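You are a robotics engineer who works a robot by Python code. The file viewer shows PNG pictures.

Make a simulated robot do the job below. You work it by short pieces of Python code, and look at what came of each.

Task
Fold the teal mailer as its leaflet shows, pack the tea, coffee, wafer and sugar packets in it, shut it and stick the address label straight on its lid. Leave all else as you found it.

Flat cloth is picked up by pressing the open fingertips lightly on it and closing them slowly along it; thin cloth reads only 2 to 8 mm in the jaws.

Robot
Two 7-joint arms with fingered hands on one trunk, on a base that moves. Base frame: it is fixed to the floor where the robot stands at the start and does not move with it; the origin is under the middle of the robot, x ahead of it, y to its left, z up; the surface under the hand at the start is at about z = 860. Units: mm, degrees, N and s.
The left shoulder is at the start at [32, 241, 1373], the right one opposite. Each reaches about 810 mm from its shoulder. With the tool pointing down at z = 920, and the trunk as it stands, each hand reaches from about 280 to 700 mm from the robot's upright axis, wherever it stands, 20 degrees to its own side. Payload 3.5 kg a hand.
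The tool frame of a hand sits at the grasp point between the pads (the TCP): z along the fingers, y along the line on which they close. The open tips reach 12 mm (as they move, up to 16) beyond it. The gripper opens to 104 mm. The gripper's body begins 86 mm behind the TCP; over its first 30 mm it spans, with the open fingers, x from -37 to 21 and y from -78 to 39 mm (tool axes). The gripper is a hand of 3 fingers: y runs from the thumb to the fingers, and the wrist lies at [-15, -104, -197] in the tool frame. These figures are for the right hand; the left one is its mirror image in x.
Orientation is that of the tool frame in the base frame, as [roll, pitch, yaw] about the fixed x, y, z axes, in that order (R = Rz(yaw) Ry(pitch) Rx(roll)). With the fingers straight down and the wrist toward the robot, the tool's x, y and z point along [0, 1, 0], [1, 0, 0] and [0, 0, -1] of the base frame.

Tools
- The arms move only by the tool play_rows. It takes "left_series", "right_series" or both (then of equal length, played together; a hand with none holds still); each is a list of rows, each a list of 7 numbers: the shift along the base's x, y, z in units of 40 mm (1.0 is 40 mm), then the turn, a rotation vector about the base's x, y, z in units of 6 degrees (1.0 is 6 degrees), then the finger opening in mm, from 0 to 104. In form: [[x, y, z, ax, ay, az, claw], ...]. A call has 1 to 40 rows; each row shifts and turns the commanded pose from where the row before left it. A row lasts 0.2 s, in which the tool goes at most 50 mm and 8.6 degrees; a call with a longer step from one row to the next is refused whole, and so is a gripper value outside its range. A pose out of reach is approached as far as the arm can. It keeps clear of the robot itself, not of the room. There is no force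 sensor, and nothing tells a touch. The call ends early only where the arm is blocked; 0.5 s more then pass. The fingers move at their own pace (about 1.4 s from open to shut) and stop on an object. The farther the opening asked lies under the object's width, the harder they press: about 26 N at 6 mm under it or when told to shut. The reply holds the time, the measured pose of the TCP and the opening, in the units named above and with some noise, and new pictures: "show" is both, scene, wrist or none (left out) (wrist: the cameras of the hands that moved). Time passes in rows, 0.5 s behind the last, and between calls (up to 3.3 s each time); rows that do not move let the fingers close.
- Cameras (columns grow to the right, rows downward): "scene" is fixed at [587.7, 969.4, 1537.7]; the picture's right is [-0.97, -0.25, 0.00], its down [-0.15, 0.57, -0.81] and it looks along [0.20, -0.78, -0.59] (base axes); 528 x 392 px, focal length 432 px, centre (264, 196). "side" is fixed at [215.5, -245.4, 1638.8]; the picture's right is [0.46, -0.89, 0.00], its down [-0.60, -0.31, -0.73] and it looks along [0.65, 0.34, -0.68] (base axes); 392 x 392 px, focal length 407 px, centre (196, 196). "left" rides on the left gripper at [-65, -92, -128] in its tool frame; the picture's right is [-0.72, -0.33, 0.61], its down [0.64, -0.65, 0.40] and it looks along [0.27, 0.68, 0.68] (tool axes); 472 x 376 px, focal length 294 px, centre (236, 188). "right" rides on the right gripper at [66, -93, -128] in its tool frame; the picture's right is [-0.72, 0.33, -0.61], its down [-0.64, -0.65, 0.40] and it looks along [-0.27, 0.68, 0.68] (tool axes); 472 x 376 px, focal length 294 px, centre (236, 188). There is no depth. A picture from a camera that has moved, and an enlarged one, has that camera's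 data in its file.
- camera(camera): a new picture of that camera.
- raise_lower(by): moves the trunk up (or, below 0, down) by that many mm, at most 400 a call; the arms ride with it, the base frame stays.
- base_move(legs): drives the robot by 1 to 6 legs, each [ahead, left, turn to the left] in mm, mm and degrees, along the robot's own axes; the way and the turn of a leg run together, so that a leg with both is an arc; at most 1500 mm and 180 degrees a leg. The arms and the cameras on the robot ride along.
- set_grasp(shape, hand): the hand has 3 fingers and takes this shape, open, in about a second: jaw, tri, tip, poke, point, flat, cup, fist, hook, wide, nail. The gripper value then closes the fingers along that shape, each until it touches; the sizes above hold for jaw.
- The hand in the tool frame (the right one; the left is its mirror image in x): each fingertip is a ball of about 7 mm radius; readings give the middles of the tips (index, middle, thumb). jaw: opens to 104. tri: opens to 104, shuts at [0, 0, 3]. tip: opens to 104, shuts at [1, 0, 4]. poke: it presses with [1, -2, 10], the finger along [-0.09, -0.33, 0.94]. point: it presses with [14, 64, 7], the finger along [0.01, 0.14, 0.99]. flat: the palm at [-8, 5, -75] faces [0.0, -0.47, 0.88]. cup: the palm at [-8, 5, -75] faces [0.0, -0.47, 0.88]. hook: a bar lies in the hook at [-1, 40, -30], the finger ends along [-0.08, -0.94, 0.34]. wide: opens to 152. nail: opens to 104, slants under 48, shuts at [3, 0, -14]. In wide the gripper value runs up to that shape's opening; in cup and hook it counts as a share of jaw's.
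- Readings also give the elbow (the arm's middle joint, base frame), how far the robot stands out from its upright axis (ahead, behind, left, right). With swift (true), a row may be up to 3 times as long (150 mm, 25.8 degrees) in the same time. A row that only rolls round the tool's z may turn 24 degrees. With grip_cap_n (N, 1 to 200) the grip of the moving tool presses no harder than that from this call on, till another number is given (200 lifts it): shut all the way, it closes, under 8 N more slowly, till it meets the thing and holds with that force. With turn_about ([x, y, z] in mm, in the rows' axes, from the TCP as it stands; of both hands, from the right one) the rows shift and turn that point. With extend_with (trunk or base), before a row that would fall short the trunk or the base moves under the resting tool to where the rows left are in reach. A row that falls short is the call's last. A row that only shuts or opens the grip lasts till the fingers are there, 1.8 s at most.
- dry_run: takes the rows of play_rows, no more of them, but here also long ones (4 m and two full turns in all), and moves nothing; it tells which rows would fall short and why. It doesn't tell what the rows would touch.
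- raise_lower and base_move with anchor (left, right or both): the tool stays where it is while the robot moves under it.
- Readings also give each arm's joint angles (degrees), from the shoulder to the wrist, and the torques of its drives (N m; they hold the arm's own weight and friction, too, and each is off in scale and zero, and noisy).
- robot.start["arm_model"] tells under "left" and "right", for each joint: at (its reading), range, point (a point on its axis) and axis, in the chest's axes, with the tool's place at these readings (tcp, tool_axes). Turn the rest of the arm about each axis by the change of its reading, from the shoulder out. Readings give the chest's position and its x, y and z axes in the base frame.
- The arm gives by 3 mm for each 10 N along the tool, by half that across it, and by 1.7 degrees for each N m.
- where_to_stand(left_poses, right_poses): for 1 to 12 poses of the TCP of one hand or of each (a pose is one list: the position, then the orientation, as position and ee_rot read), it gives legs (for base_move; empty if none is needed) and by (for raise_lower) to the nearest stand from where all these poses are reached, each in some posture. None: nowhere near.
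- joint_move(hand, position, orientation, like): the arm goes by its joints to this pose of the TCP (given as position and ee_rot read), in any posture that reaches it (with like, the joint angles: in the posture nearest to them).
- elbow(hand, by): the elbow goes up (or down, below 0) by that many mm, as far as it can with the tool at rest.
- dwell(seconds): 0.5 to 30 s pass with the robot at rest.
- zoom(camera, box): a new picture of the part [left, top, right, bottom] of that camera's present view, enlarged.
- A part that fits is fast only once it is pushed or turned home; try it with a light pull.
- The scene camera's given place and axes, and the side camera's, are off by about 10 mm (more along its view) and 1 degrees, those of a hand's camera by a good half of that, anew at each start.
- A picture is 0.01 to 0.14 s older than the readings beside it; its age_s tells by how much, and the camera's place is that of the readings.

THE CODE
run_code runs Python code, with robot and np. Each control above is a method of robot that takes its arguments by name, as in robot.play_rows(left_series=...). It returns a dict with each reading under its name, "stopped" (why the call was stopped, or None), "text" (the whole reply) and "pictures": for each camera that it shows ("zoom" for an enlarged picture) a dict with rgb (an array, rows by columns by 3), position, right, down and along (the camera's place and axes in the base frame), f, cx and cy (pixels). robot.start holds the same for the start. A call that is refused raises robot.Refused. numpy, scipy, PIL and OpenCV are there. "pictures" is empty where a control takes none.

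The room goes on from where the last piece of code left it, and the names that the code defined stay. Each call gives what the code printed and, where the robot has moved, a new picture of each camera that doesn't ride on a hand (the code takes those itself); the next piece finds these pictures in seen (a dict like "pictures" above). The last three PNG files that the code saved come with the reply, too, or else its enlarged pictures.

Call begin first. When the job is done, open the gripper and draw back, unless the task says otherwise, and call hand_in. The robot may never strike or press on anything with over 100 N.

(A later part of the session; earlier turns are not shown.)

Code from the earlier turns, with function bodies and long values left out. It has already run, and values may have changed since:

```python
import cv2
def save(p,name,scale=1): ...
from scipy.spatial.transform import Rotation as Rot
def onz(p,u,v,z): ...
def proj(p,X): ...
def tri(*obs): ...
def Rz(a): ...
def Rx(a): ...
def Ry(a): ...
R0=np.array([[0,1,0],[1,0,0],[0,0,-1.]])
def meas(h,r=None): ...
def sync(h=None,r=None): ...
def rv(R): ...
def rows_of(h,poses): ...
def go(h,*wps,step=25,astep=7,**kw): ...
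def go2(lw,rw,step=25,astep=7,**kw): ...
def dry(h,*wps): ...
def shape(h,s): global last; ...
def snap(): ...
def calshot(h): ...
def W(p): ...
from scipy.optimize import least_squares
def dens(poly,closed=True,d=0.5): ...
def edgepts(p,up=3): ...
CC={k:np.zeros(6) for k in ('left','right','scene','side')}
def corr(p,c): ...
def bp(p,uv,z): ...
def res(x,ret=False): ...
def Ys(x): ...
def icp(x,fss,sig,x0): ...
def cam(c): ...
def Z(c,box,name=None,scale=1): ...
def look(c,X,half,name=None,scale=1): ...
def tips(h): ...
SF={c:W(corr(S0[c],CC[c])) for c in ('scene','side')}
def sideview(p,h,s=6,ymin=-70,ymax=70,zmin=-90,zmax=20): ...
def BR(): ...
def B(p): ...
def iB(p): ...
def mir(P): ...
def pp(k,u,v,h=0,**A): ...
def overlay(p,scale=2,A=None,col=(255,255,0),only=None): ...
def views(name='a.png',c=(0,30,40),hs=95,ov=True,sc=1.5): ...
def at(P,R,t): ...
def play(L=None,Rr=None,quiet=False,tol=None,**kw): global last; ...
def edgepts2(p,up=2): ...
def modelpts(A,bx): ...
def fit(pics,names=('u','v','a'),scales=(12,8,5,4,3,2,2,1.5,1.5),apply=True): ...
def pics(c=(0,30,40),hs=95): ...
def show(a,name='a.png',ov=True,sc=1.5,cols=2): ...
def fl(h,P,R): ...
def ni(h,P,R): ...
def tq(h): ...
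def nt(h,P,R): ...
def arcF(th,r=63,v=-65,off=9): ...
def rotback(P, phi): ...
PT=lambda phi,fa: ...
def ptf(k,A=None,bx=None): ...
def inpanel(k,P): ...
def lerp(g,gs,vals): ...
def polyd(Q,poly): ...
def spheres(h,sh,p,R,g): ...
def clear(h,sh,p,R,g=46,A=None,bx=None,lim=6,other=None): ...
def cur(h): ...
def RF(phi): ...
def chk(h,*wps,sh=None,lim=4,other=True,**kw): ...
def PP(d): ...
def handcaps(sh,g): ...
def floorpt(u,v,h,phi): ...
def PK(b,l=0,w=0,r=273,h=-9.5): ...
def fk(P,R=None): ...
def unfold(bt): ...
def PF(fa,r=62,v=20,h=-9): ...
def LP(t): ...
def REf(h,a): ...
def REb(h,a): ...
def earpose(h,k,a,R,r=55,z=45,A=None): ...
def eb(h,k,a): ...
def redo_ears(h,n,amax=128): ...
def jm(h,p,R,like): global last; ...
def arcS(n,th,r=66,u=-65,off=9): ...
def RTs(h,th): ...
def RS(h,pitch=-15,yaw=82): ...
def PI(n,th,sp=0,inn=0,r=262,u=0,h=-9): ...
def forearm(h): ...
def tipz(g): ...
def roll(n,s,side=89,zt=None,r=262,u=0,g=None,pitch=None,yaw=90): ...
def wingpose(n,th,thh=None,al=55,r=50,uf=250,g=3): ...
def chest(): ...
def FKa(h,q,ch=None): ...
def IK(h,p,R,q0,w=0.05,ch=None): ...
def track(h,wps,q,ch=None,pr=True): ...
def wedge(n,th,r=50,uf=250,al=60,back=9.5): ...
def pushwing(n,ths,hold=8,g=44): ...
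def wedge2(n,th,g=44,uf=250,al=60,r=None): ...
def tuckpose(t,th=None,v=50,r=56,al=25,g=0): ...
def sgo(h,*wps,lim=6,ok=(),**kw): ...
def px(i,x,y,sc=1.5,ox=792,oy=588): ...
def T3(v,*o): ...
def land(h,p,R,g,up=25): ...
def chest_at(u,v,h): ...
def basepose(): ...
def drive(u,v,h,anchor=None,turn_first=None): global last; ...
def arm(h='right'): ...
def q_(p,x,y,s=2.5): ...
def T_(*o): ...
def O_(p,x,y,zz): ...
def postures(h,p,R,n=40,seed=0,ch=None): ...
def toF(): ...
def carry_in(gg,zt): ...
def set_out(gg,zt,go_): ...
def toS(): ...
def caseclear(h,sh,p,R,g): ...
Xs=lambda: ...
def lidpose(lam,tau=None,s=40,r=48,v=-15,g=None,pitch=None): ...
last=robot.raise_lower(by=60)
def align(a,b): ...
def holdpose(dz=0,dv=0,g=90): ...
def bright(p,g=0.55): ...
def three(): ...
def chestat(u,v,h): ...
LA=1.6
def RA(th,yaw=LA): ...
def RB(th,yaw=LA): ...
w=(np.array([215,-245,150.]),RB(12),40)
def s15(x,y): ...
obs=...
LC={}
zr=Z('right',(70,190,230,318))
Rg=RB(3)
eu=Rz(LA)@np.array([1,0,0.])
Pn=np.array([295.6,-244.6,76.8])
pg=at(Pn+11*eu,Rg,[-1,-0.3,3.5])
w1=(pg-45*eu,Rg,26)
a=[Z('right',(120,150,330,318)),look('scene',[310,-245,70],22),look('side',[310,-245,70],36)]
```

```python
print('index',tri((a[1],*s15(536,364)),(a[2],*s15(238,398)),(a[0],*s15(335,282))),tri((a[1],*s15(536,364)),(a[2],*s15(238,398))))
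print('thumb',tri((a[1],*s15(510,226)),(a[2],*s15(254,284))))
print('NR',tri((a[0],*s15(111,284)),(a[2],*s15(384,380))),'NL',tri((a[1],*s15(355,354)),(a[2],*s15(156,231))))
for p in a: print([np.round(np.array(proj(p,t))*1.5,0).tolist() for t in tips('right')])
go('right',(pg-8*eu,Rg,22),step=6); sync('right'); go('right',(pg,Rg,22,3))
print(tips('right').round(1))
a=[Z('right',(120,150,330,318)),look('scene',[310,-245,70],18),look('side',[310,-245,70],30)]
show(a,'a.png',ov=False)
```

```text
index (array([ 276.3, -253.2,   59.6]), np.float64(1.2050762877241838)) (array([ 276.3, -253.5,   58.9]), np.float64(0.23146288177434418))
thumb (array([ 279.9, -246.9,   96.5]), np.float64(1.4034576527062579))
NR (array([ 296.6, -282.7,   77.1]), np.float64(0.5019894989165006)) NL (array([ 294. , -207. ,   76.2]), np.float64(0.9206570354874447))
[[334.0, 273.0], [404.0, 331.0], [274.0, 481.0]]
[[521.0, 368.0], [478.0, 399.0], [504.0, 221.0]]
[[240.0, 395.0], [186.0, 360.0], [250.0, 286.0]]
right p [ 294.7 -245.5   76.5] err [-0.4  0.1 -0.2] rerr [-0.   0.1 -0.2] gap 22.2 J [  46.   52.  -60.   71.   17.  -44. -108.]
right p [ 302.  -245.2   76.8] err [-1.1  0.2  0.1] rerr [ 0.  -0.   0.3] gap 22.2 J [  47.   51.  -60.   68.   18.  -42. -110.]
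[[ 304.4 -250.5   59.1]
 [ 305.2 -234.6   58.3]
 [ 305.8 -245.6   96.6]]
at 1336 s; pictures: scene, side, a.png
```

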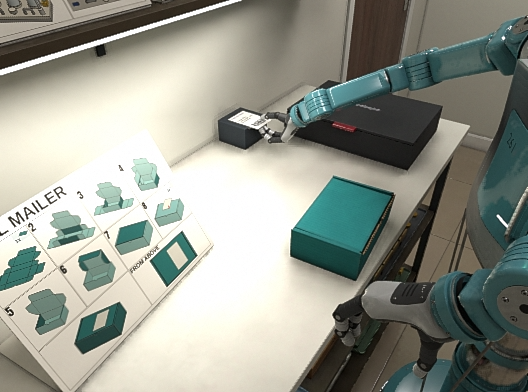

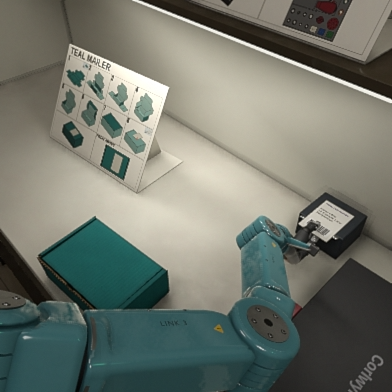

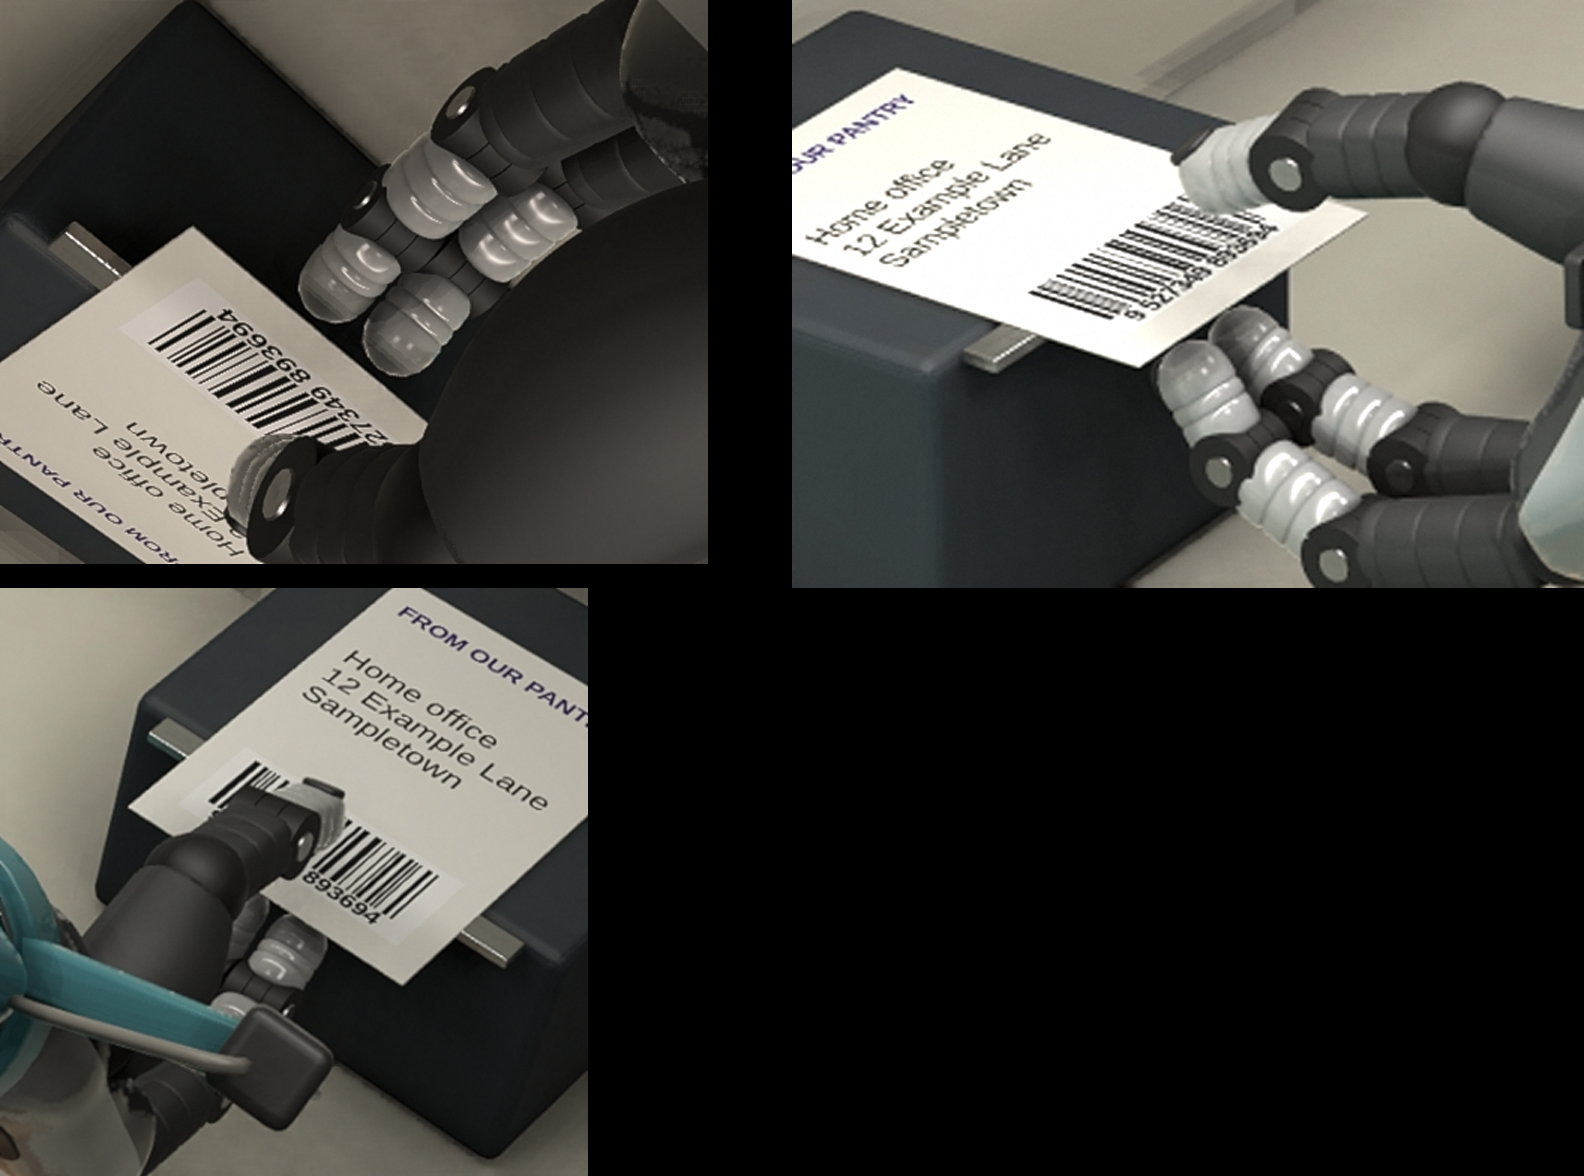

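```python
pg2=pg+2*eu+[0,0,-0.4]
go('right',(pg2,Rg,22,2),(pg2,Rg,12,3),(pg2,Rg,5,3),(pg2,Rg,0,3),(pg2,Rg,0,4),grip_cap_n=14)
print(tips('right').round(1), last['right_fingertips'])
a=[Z('right',(100,150,330,335)),look('scene',[340,-245,70],22),look('side',[340,-245,70],38)]
show(a,'a.png',ov=False)
```

```text
right p [ 304.3 -245.7   76.5] err [-0.8 -0.3  0.2] rerr [0.1 0.  0.4] gap 2.5 J [  48.   51.  -60.   68.   18.  -42. -110.]
[[ 306.7 -251.6   70.2]
 [ 306.2 -234.6   69.2]
 [ 305.8 -246.6   80.5]] [[6.0, 6.2, 2.5], [-11.0, 7.2, 2.7], [1.0, -4.1, 1.3]]
at 1341 s; pictures: scene, side, a.png
```

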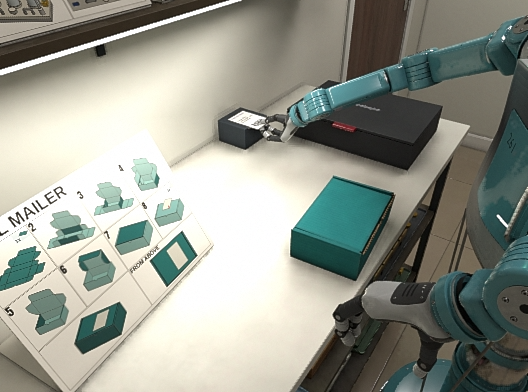

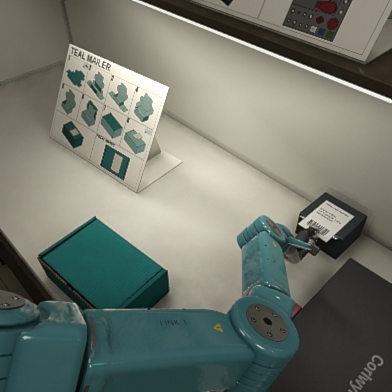

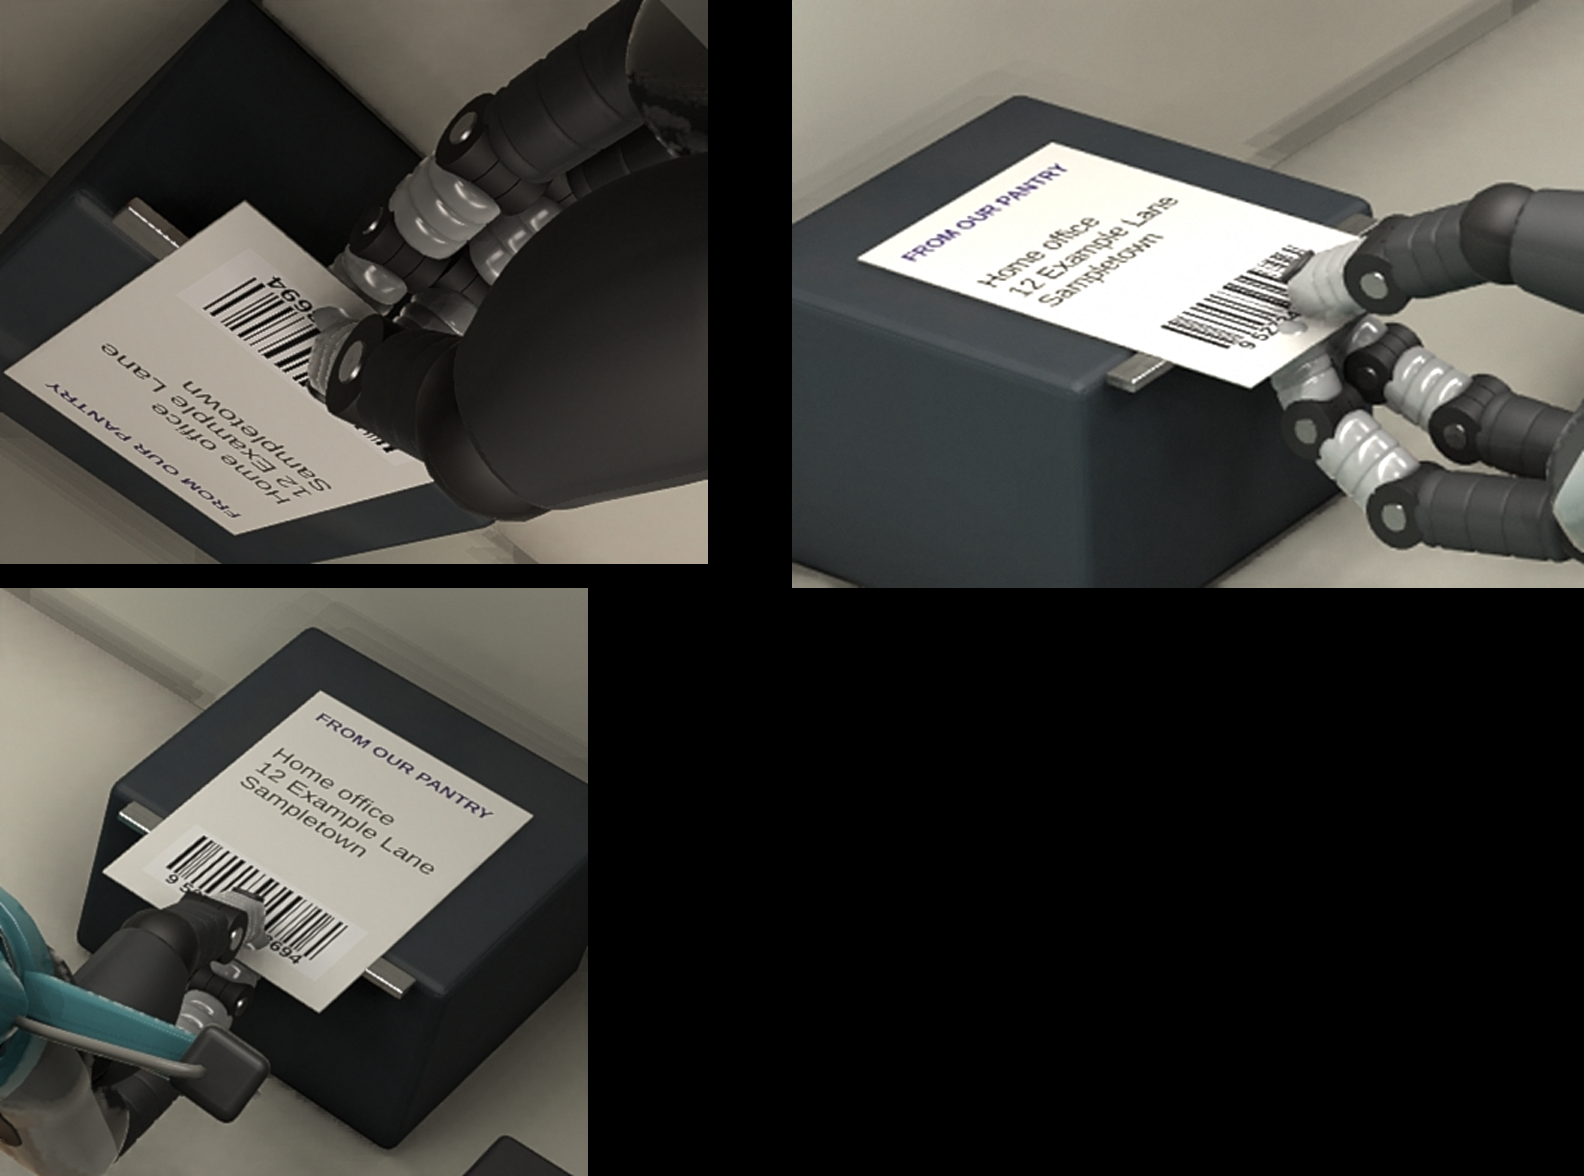

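```python
go('right',(pg2-14*eu+[0,0,3],Rg,0),step=3,grip_cap_n=10)
print(tips('right').round(1), last['right_fingertips'])
a=[Z('right',(100,150,330,335)),look('scene',[340,-245,70],22),look('side',[340,-245,70],38)]
show(a,'a.png',ov=False)
```

```text
right p [ 290.5 -246.8   80.8] err [-0.6 -1.   1.5] rerr [0.1 0.1 0.4] gap 2.3 J [  46.   54.  -60.   73.   17.  -44. -108.]
[[ 294.3 -252.    75.1]
 [ 292.7 -235.9   72.7]
 [ 292.8 -246.6   84.9]] [[5.4, 5.5, 3.9], [-10.8, 8.0, 3.0], [-0.1, -4.2, 2.1]]
at 1342 s; pictures: scene, side, a.png
```

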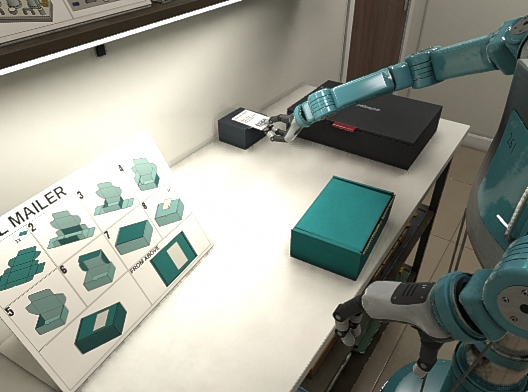

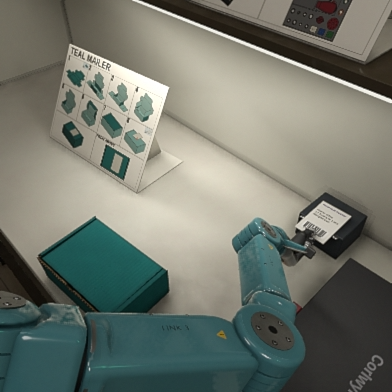

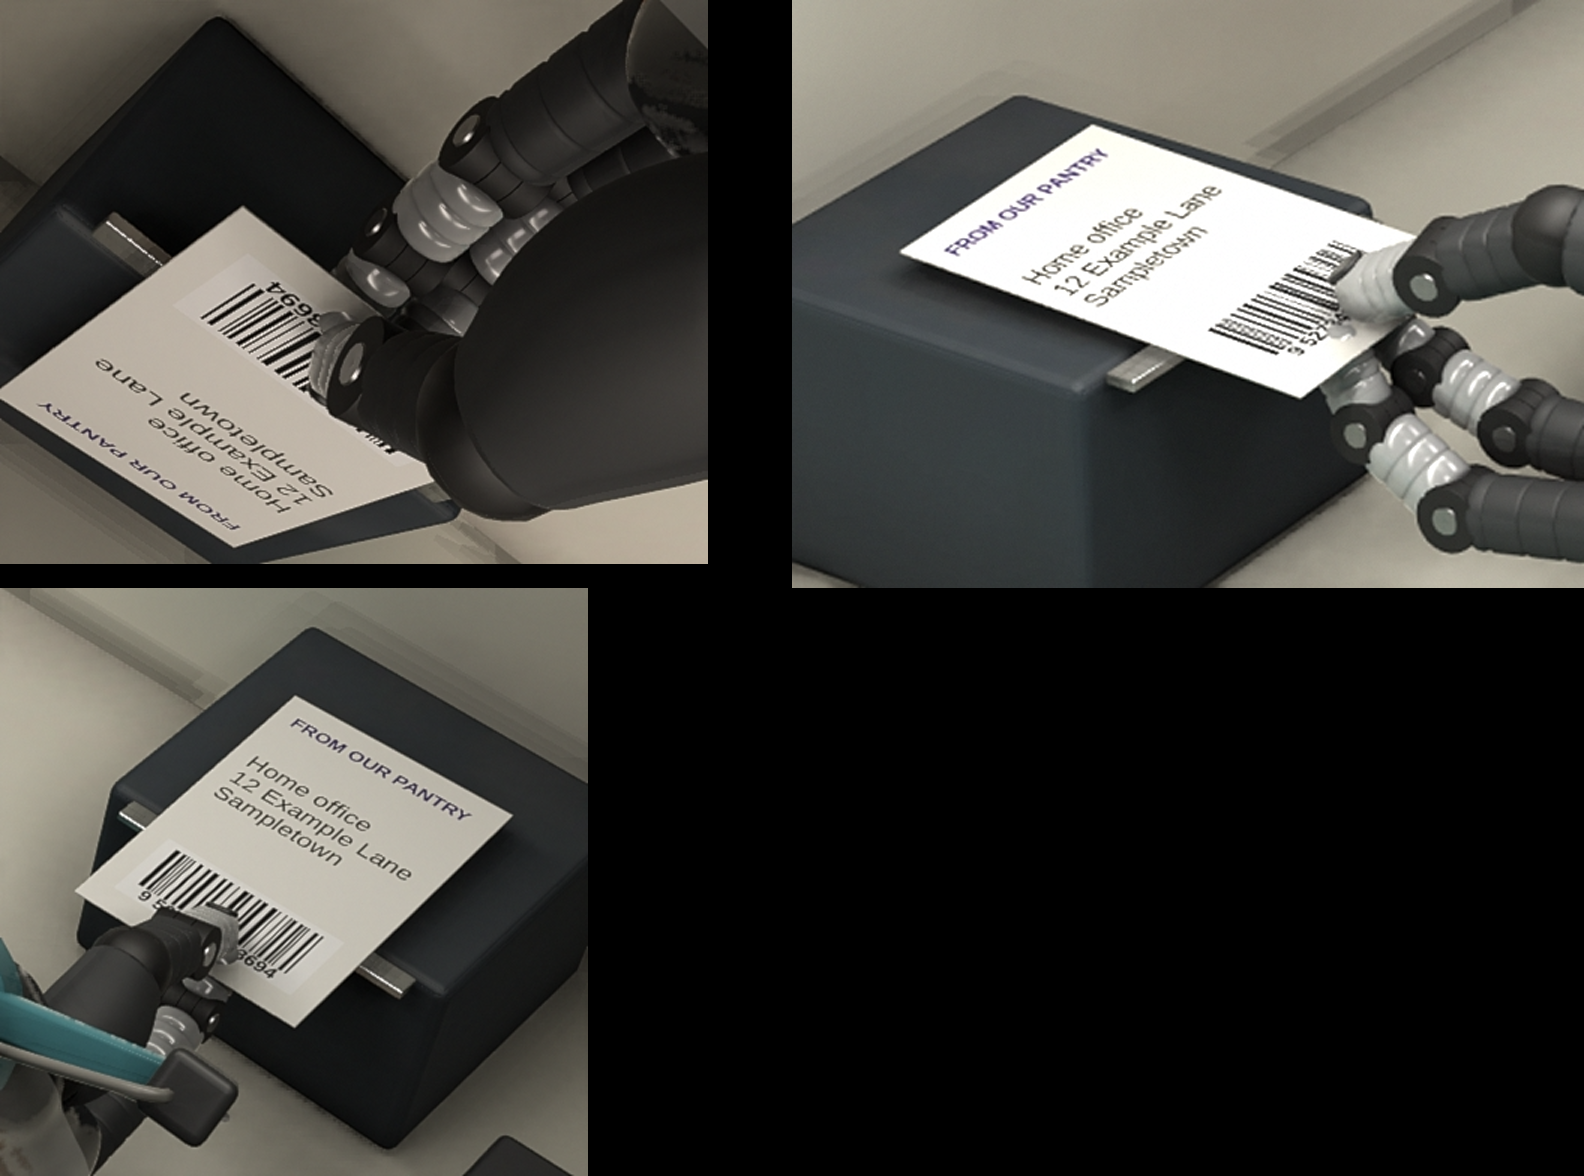

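```python
ch=chestat(-612,-23,0)
def pinpose(dz=0,u=43,v=-20,g=38,roll=12):
    # left hand: index and thumb on a line parallel to box v
    ti=np.array([-6,g/2+7,3.3]); tt=np.array([0,-g/2-7.5,2.8]); d=ti-tt; d/=np.linalg.norm(d)
    R=Rz(-90)@R0; dw=R@d; ax=np.cross(dw,[0,-1,0]); R=Rot.from_rotvec(ax/np.linalg.norm(ax)*np.arcsin(np.linalg.norm(ax))).as_matrix()@R
    R=BR()@Ry(-roll)@R
    return (at(B([u,v,90+dz]),R,(ti+tt)/2),R,g)
Pp=pinpose(5)
print('left tips box',np.round([iB(Pp[0]+Pp[1]@np.array(t)) for t in ([-6,26,3.3],[11,26,4],[0,-26.5,2.8])],1))
postures('left',Pp[0],Pp[1],n=15,ch=ch)
for th in (22,26,30,35):
    tl=th-6; R=BR()@RB(th,0); P=B([57-103*np.cos(np.radians(tl)),-20,83+103*np.sin(np.radians(tl))]); p=at(P,R,[0,1,3])
    print(th,p.round(0),clear('right','jaw',p,R,0,lim=30,other=('left','jaw',*Pp)))
postures('right',p,R,n=15,ch=ch)
ref=Z('right',(70,150,330,357))
w=[(pg2-45*eu+[0,0,25],Rg,0),(np.array([200,-225,160.]),RB(10,8),0),(np.array([100,-70,200.]),RB(20,30),0)]
print(dry('right',*w))
```

```text
left tips box [[ 43.  -46.4  95. ]
 [ 59.7 -44.5  97.8]
 [ 43.    6.4  95. ]]
[  41.   -3.  -22.   79. -144.   81.  127.] margin 20.0 elbow [-359.  192.  204.]
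[ 44.   2. -29.  79.  42. -77. -48.] margin 25.0 elbow [-350.  215.  211.]
[ 62.  19. -66.  79.  67. -55. -31.] margin 42.0 elbow [-306.  291.  283.]
[ 101.   14. -129.   79.  -62.   15.  146.] margin 18.0 elbow [-263.  269.  443.]
22 [-153.  -26.  113.] {'middletip/front': 22, 'index/front': 0, 'indextip/front': 22, 'middle/front': 0, 'middletip/lid': 8, 'index/lid': 4, 'indextip/lid': 8, 'middle/lid': 4, 'middletip/tuck': 15, 'index/tuck': 4, 'indextip/tuck': 15, 'middle/tuck': 4}
26 [-151.  -26.  120.] {'middletip/front': 27, 'index/front': 9, 'indextip/front': 27, 'middle/front': 9, 'middletip/lid': 16, 'index/lid': 12, 'indextip/lid': 16, 'middle/lid': 12, 'middletip/tuck': 22, 'index/tuck': 12, 'indextip/tuck': 22, 'middle/tuck': 12}
30 [-148.  -25.  127.] {'index/front': 19, 'middle/front': 19, 'middletip/lid': 23, 'index/lid': 21, 'indextip/lid': 23, 'middle/lid': 21, 'middletip/tuck': 29, 'index/tuck': 21, 'indextip/tuck': 29, 'middle/tuck': 21}
35 [-144.  -25.  135.] {}
[ 23. -23. -29. 103. 161. 113.  17.] margin 0.0 elbow [-450. -133.  178.]
[  29.  -13.  -37.  103.   -4. -115. -150.] margin 0.0 elbow [-416. -179.  175.]
[  68.   12.  -80.  103. -132.   96.   78.] margin 19.0 elbow [-287. -297.  302.]
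[  93.   10. -107.  103. -113.   73.   92.] margin 33.0 elbow [-259. -289.  416.]
[ 112.    1. -127.  103. -100.   52.   99.] margin 20.0 elbow [-268. -244.  504.]
every row is in reach
right fingertips at the last pose, as now bent (base frame): [[772.0, 33.0, 1054.0], [769.0, 48.0, 1052.0], [774.0, 38.0, 1063.0]]
at 1342 s; pictures: scene, side, 1510_zoom.png
```

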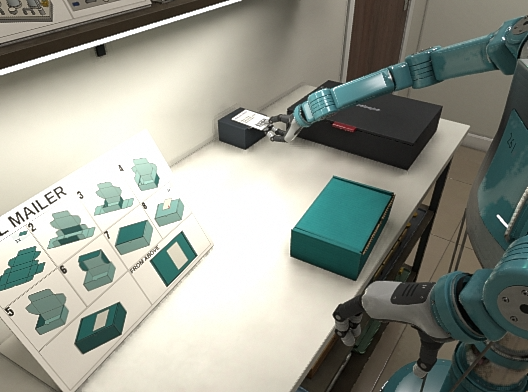

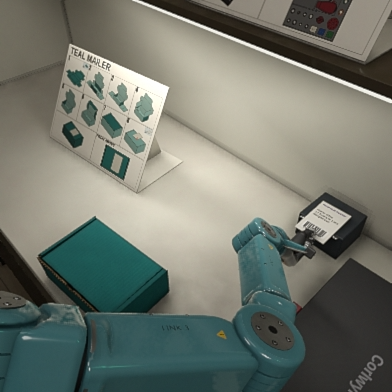

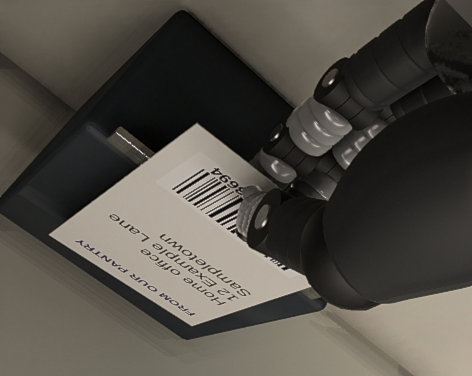

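```python
def laypose(th,dz=0,tl=None):
    tl=th-6 if tl is None else tl; R=BR()@RB(th,0); P=B([57-103*np.cos(np.radians(tl)),-20,83+dz+103*np.sin(np.radians(tl))]); return (at(P,R,[0,1,3]),R,0)
def occl(X,c,h,q,ch):
    pts=FKa(h,q,ch); P=np.vstack([pts[2][[1,3,5]],pts[0]]); o=SF[c]['position']; out=[]
    for a_,b_ in zip(P[:-1],P[1:]):
        S=a_+np.linspace(0,1,20)[:,None]*(b_-a_); d=(X-o)/np.linalg.norm(X-o); out.append(int(np.linalg.norm(np.cross(S-o,d),axis=1).min()))
    return out
for st in [(-612,-23,0),(-620,40,-5),(-620,80,-15),(-640,60,-20),(-600,120,-20)]:
    ch=chestat(*st); print(st)
    q=track('right',[laypose(28),laypose(50,0,12)],[55,35,-60,100,45,-85,-110],ch); ql=track('left',[Pp],[62,19,-66,79,67,-55,-31],ch)
    X=B([0,-20,95]); print(' scene',occl(X,'scene','left',ql[0],ch),' side',occl(X,'side','right',q[0],ch))
```

```text
(-612, -23, 0)
[  61.   12.  -79.  107.   34.  -97. -102.] 0.1 elbow [-307. -300.  267.]
[  67.    9.  -76.   91.   60.  -98. -110.] 0.1 elbow [-289. -281.  295.]
[ 62.  19. -66.  79.  66. -55. -31.] 0.0 elbow [-306.  291.  283.]
 scene [86, 20, 44]  side [170, 122, 36]
(-620, 40, -5)
[  58.   18.  -75.  110.   35.  -94. -112.] 0.0 elbow [-352. -290.  261.]
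[  66.   13.  -74.   92.   60.  -98. -118.] 0.1 elbow [-325. -265.  293.]
[ 63.  16. -67.  76.  61. -55. -24.] 0.0 elbow [-285.  309.  283.]
 scene [74, 5, 44]  side [204, 144, 36]
(-620, 80, -15)
[  60.   13.  -76.  104.   37.  -89. -121.] 0.0 elbow [-399. -273.  267.]
[  67.    6.  -74.   85.   59.  -97. -129.] 0.1 elbow [-370. -238.  296.]
[ 60.  24. -64.  84.  55. -56. -14.] 0.0 elbow [-249.  332.  276.]
 scene [70, 19, 44]  side [237, 161, 36]
(-640, 60, -20)
[  63.    3.  -78.   92.   38.  -86. -125.] 0.0 elbow [-424. -260.  275.]
[  68.   -7.  -74.   69.   57.  -95. -137.] 0.1 elbow [-399. -214.  305.]
[ 58.  34. -61.  88.  57. -55. -14.] 0.1 elbow [-252.  330.  281.]
 scene [67, 17, 44]  side [254, 168, 36]
(-600, 120, -20)
[  60.   16.  -76.  107.   38.  -88. -125.] 0.0 elbow [-418. -262.  267.]
[  67.    8.  -75.   88.   60.  -97. -132.] 0.1 elbow [-382. -228.  296.]
[ 57.  25. -62.  90.  48. -59.  -5.] 0.1 elbow [-215.  347.  266.]
 scene [65, 40, 44]  side [252, 167, 36]
at 1342 s; pictures: none, as the robot has not moved
```

```python
go('right',w[0],step=10,quiet=True); go('right',w[1],w[2],step=24,astep=4)
z=Z('right',(70,150,330,357)); show([ref,z],'a.png',ov=False); print(last['right_fingertips'])
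```

```text
right p [100.6 -69.1 199.7] err [ 0.6  0.9 -0.3] rerr [ 0.2 -0.2  0.6] gap 1.6 J [  58.   56.  -59.  118.   45.  -80. -124.]
[[5.4, 5.5, 3.9], [-10.7, 7.6, 2.5], [-0.3, -4.8, 2.5]]
at 1346 s; pictures: scene, side, a.png
```

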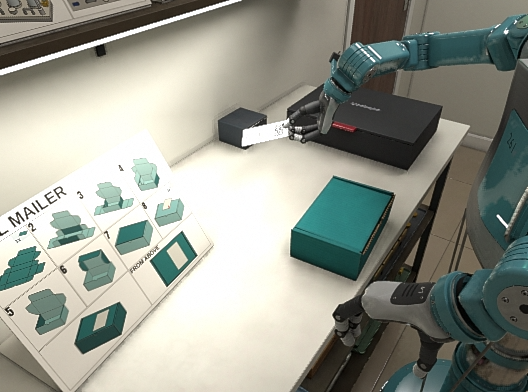

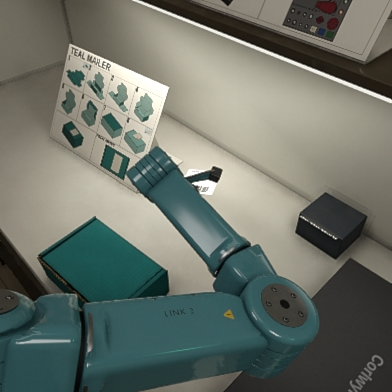

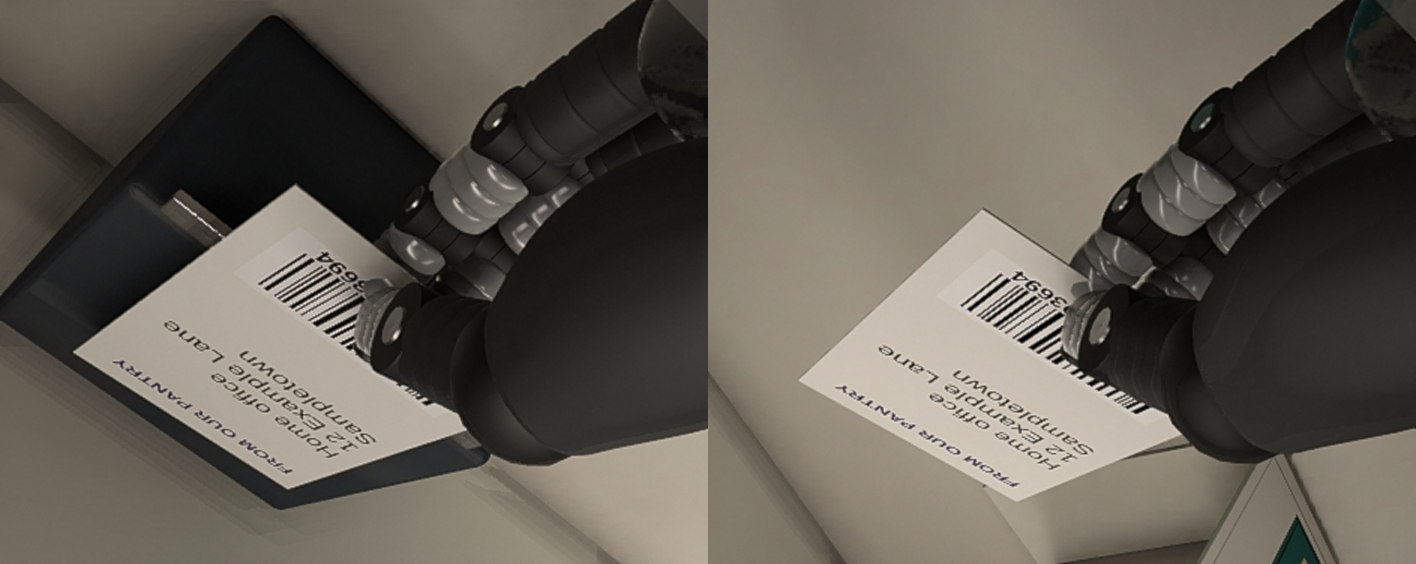

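```python
LW,LL=76.2,114.0
LCN={'NR':(0,-LW/2),'NL':(0,LW/2),'FL':(LL,LW/2),'FR':(LL,-LW/2)}
def labpts(x,names): 
    Q=Rz(x[3])@Ry(x[4])@Rx(x[5]); return np.array([x[:3]+Q@np.array([*LCN[n],0]) for n in names]),Q
def labfit(obs,x0,pinch=None):
    def f(x):
        r=[]
        for p,n,uv in obs:
            X=labpts(x,[n])[0][0]; dep=(X-p['position'])@p['along']; r+=list((np.array(proj(p,X))-uv)*dep/p['f']*(1 if p['name'] in('left','right') else 0.4))
        if pinch is not None:
            Q=labpts(x,['NR'])[1]; r.append(1.0*(Q.T@(pinch-x[:3]))[2])
        return np.array(r)
    s=least_squares(f,x0); return s.x,np.abs(s.fun).max()
def toolof(p):  # tool pose from hand-camera picture
    return None
pn,Rn=meas('right'); pin=pn+Rn@np.array([0,1,3.])
x1,e=labfit([(z,'NR',s15(274,208)),(z,'FR',s15(91,380)),(z,'FL',s15(308,501))],np.r_[pin-11*Rn[:,2],30,14,0],pin)
Q=labpts(x1,['NR'])[1]; print(x1.round(1),e,'pinch in label',(Q.T@(pin-x1[:3])).round(1),'rel',rv(Rn.T@Q@(RB(0,0).T@np.eye(3)).T).round(1))
# same for the reference picture, in the present tool pose
zr=dict(z)
x0_,e=labfit([(zr,'NR',s15(296,184)),(zr,'FR',s15(74,352)),(zr,'FL',s15(291,490))],np.r_[pin-11*Rn[:,2],30,14,0],pin)
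Q=labpts(x0_,['NR'])[1]; print(x0_.round(1),e,'pinch in label',(Q.T@(pin-x0_[:3])).round(1))
zs=look('scene',pin+40*Rn[:,2],22); zz=Z('right',(150,205,250,285)); show([zs,zz],'a.png',ov=False)
```

```text
[ 99.2 -65.5 198.1  35.1  13.9  -1.7] 0.14324384091364867 pinch in label [ 1.7 -4.  -0.1] rel [ 5.8 -4.2 -3.1]
[ 94.  -69.7 200.   30.8  13.6  -1.5] 0.4990294232217922 pinch in label [ 8.8 -2.8 -0.2]
at 1346 s; pictures: a.png
```

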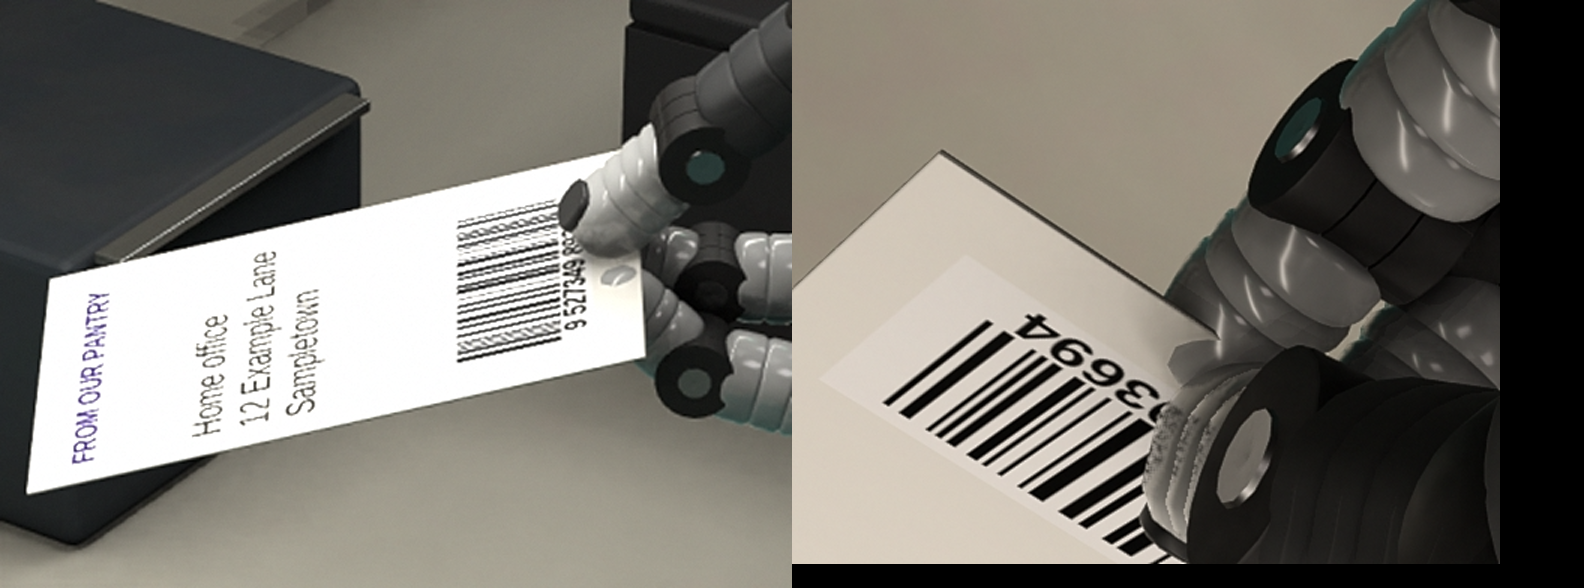

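```python
r=robot.zoom(camera='right',box=[150,205,250,285]); print(r['text'][:600]); print(last['text'][:900])
z3=W(corr(r['pictures']['zoom'],CC['right'])); z3['name']='right'
g1=cv2.cvtColor(zz['rgb'],cv2.COLOR_RGB2GRAY).astype(np.float32)[120:330,20:220]; g2=cv2.cvtColor(z3['rgb'],cv2.COLOR_RGB2GRAY).astype(np.float32)[120:330,20:220]
print(cv2.phaseCorrelate(g1,g2))
zs2=look('scene',pin,8); show([bright(z3,0.8),bright(zs2,2.0)],'a.png',ov=False)
print([np.round(np.array(proj(zs2,t))*1.5).tolist() for t in tips('right')], (np.array([proj(zs2,X) for X in labpts(x1,['NR','NL'])[0]])*1.5).round())
```

```text
4.70 times; it has an f, cx and cy of its own
time: 1346.2
left_position: [521.0, 625.5, 1079.5]
left_ee_rot: [179.7, -0.1, 68.9]
left_finger_gap: 72.7
left_shape: jaw
left_fingertips: [[-5.2, 42.9, 3.9], [11.1, 43.5, 3.7], [0.2, -43.1, 3.3]]
left_joint angles: [75.3, 94.5, -74.6, 129.6, 84.8, -49.5, 7.3]
left_joint torques: [4.28, 4.73, 5.33, -0.16, 0.11, 0.86, 0.12]
left_elbow: [171.1, 775.6, 1295.4]
right_position: [771.3, 38.5, 1059.7]
right_ee_rot: [-109.7, 0.1, -81.2]
right_finger_gap: 1.6
right_shape: jaw
right_fingertips: [[5.4, 5.5, 3.9], [-10.7, 7.6, 2.5], [-0.3, -4.8, 2.5]]
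right_joint angles: [58.1, 55.5, -58.9, 118.4, 45.3, -80.4, -123.7]
right_joint torques: [12.11, 4.51, 4.48, 2.07, -0.43, 0.29, -0.03]
right_elbow: [475.3, -205.5, 1188.1]
right joints allow a turn about the tool's z of: [190.0, -130.0]
trunk travel left (down, up): [-383.0, 371.0]
robot x, y, heading: [194.5, 231.2, 8.6]
stands out: [552.0, 240.0, 608
((-0.007794733064230286, 0.010084430483090046), 0.9905821273061964)
[[405.0, 310.0], [415.0, 397.0], [383.0, 244.0]] [[404. 130.]
 [423. 498.]]
at 1346 s; pictures: a.png
```

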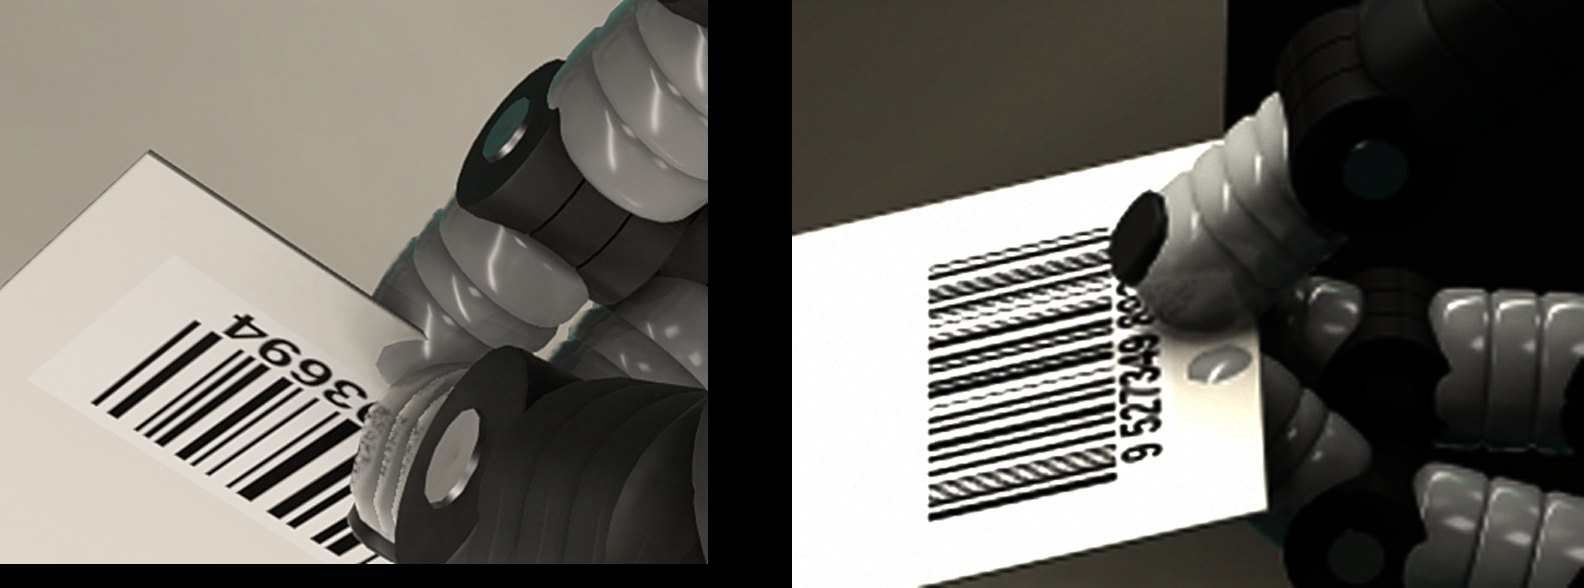

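```python
Rd=RB(1,-3); pd=np.array([283,-247,97.])
print(caseclear('right','jaw',pd,Rd,0)); t=dry('right',(pd,Rd,0)); print(t)
assert t.startswith('every')
go('right',(pd,Rd,0,6),grip_cap_n=4)
z=Z('right',(70,150,330,357)); zz2=Z('right',(150,205,250,285)); show([z,zz2,look('scene',[330,-245,80],22),look('side',[330,-245,80],38)],'a.png',ov=False); print(last['right_fingertips'],last['time'])
```

```text
{'case': ('body', 87), 'wall': ('middletip', 159), 'disp': ('middletip', 33)}
every row is in reach
right fingertips at the last pose, as now bent (base frame): [[875.0, -201.0, 952.0], [881.0, -186.0, 951.0], [876.0, -196.0, 963.0]]
right p [ 280.9 -246.1   94. ] err [-2.1  0.9 -3. ] rerr [ 0.1 -0.   0.5] gap 1.6 J [  45.   53.  -58.   78.   12.  -52. -102.]
[[6.3, 7.7, 2.8], [-11.1, 8.2, 3.6], [-0.3, -4.8, 2.5]] 1348.1
at 1348 s; pictures: scene, side, a.png
```

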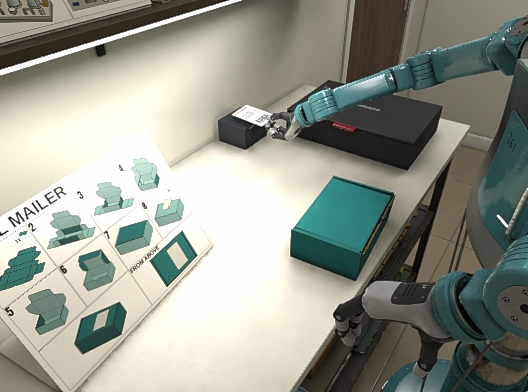

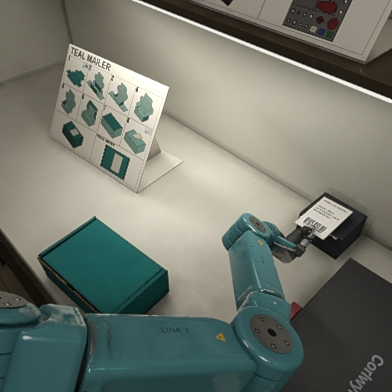

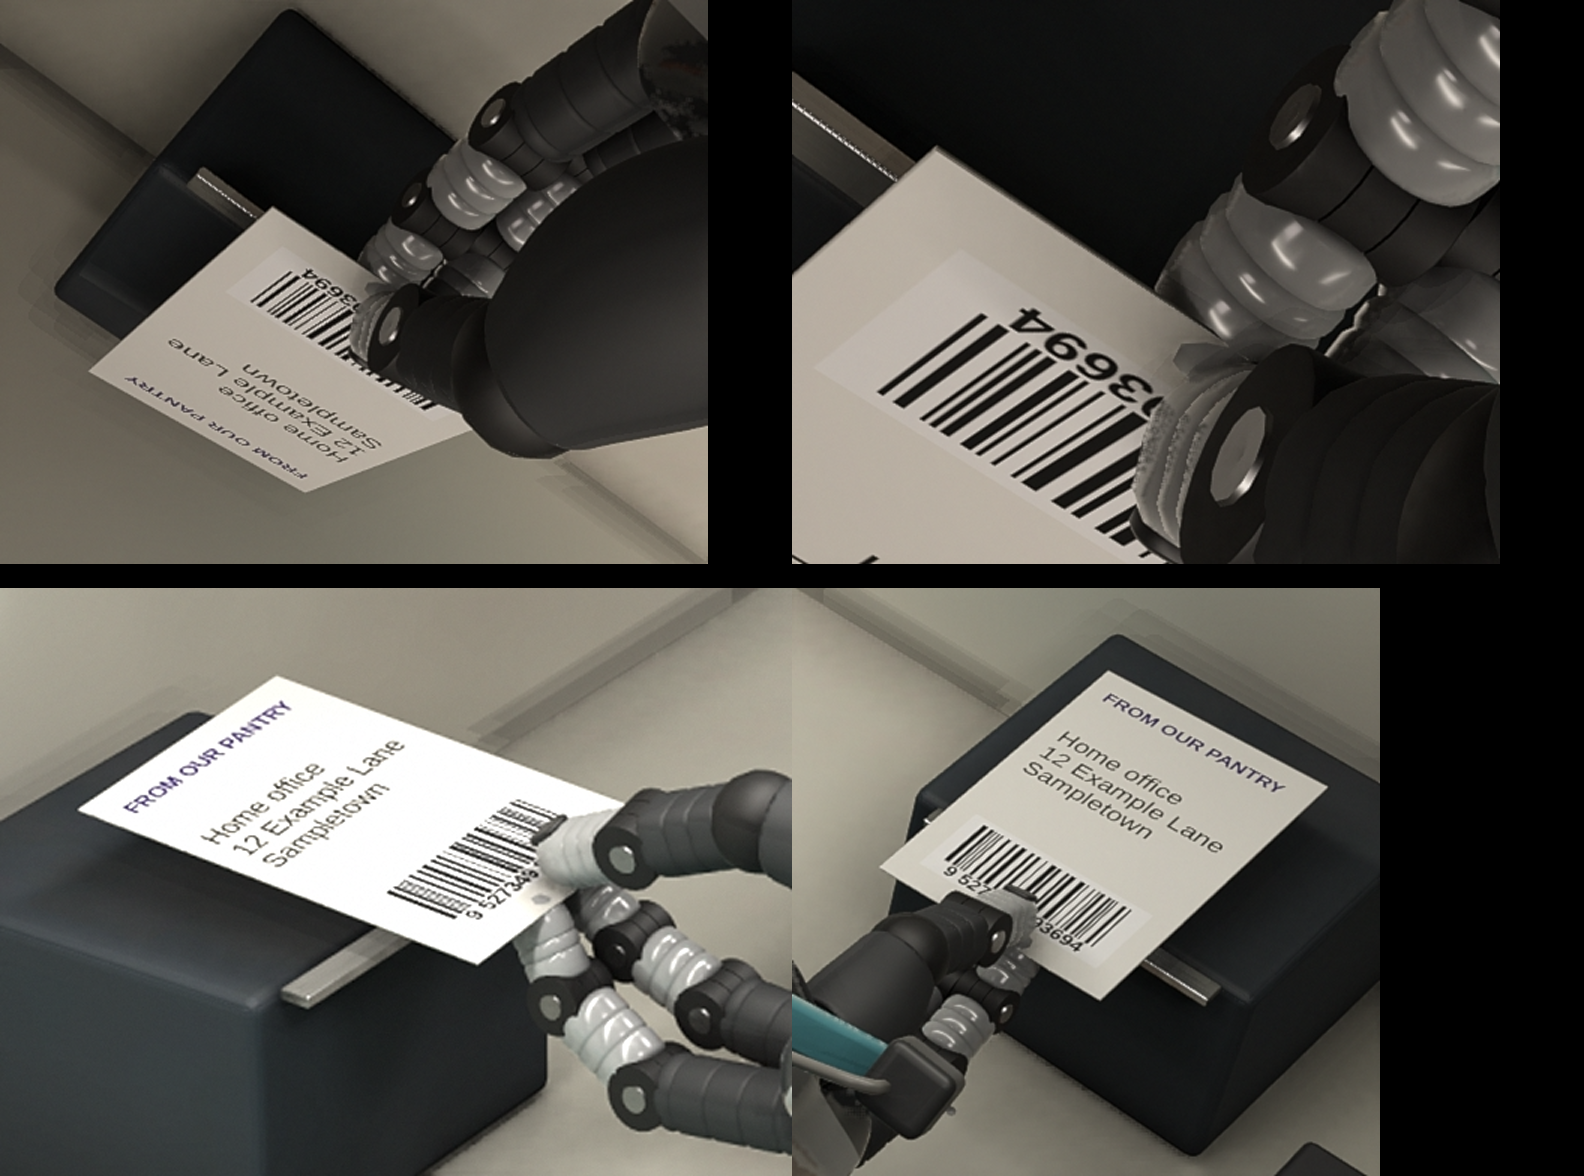

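```python
def corners_auto(p,x,names,rad=14):
    # refine label corners by fitting lines to its bright edges near the predicted outline
    g=cv2.GaussianBlur(cv2.cvtColor(p['rgb'],cv2.COLOR_RGB2GRAY).astype(np.float32),(0,0),0.8)
    order=['NR','NL','FL','FR']; C=np.array([proj(p,X) for X in labpts(x,order)[0]]); cen=C.mean(0); lines={}
    from scipy.ndimage import map_coordinates
    for i in range(4):
        a_,b_=C[i],C[(i+1)%4]; d=(b_-a_)/np.linalg.norm(b_-a_); n=np.array([-d[1],d[0]]); n*=np.sign(n@(a_-cen)); P=[]
        for t in np.linspace(0.04,0.96,60):
            s=np.arange(-rad,rad+.01,0.25); q=a_+t*(b_-a_)+s[:,None]*n
            if q.min()<1 or q[:,0].max()>g.shape[1]-2 or q[:,1].max()>g.shape[0]-2: continue
            v=map_coordinates(g,[q[:,1],q[:,0]],order=1); dv=-np.gradient(v)
            pk=[k for k in range(1,len(s)-1) if dv[k]>dv[k-1] and dv[k]>=dv[k+1] and dv[k]>max(1.0,0.35*dv.max())]
            P+=[q[k] for k in pk]
        P=np.array(P); best=None; rng=np.random.default_rng(0)
        if len(P)<8: continue
        for it in range(400):
            u_,v_=P[rng.choice(len(P),2,replace=False)]; e=v_-u_
            if np.linalg.norm(e)<15: continue
            e/=np.linalg.norm(e)
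            if abs(e@d)<0.985: continue
            m=np.abs((P-u_)@[-e[1],e[0]])<0.5
            if best is None or m.sum()>best.sum(): best=m
        if best is None or best.sum()<10: continue
        Q=P[best]; c=Q.mean(0); e=np.linalg.svd(Q-c)[2][0]; lines[i]=(c,e,int(best.sum()))
    out=[]
    for i,nm in enumerate(order):
        if nm in names and i in lines and (i-1)%4 in lines:
            (c1,e1,_),(c2,e2,_)=lines[i],lines[(i-1)%4]; t=np.linalg.solve(np.c_[e1,-e2],c2-c1); out.append((p,nm,c1+t[0]*e1))
    return out
def labrep(x):
    pn,Rn=meas('right'); Q=labpts(x,['NR'])[1]; pin=pn+Rn@np.array([0,1,3.]); print('label',x.round(1),'pinch in label',(Q.T@(pin-x[:3])).round(1))
zsn=look('scene',[330,-245,80],22); zsd=look('side',[330,-245,80],38)
o=[(z,'NR',s15(272,207)),(z,'FR',s15(89,371)),(z,'FL',s15(306,492)),(zsn,'FL',s15(78,220)),(zsn,'FR',s15(277,88)),(zsn,'NL',s15(477,376)),(zsd,'FL',s15(316,82)),(zsd,'FR',s15(536,199)),(zsd,'NR',s15(309,412)),(zsd,'NL',s15(88,279))]
x2,e=labfit(o,[283,-245,95,2,0,0]); labrep(x2); print(e)
print([(n,(np.array(uv)*1.5).round(1)) for _,n,uv in corners_auto(z,x2,['NR','FR','FL'])])
```

```text
label [ 278.4 -243.7   95.7    1.2   -3.2   -3.9] pinch in label [ 5.3 -2.4 -3.3]
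0.8801351923085854
[('NR', array([272.1, 205.7])), ('FL', array([303.8, 491.9])), ('FR', array([ 87. , 370.4]))]
at 1348 s; pictures: 1528_zoom.png, 1529_zoom.png
```

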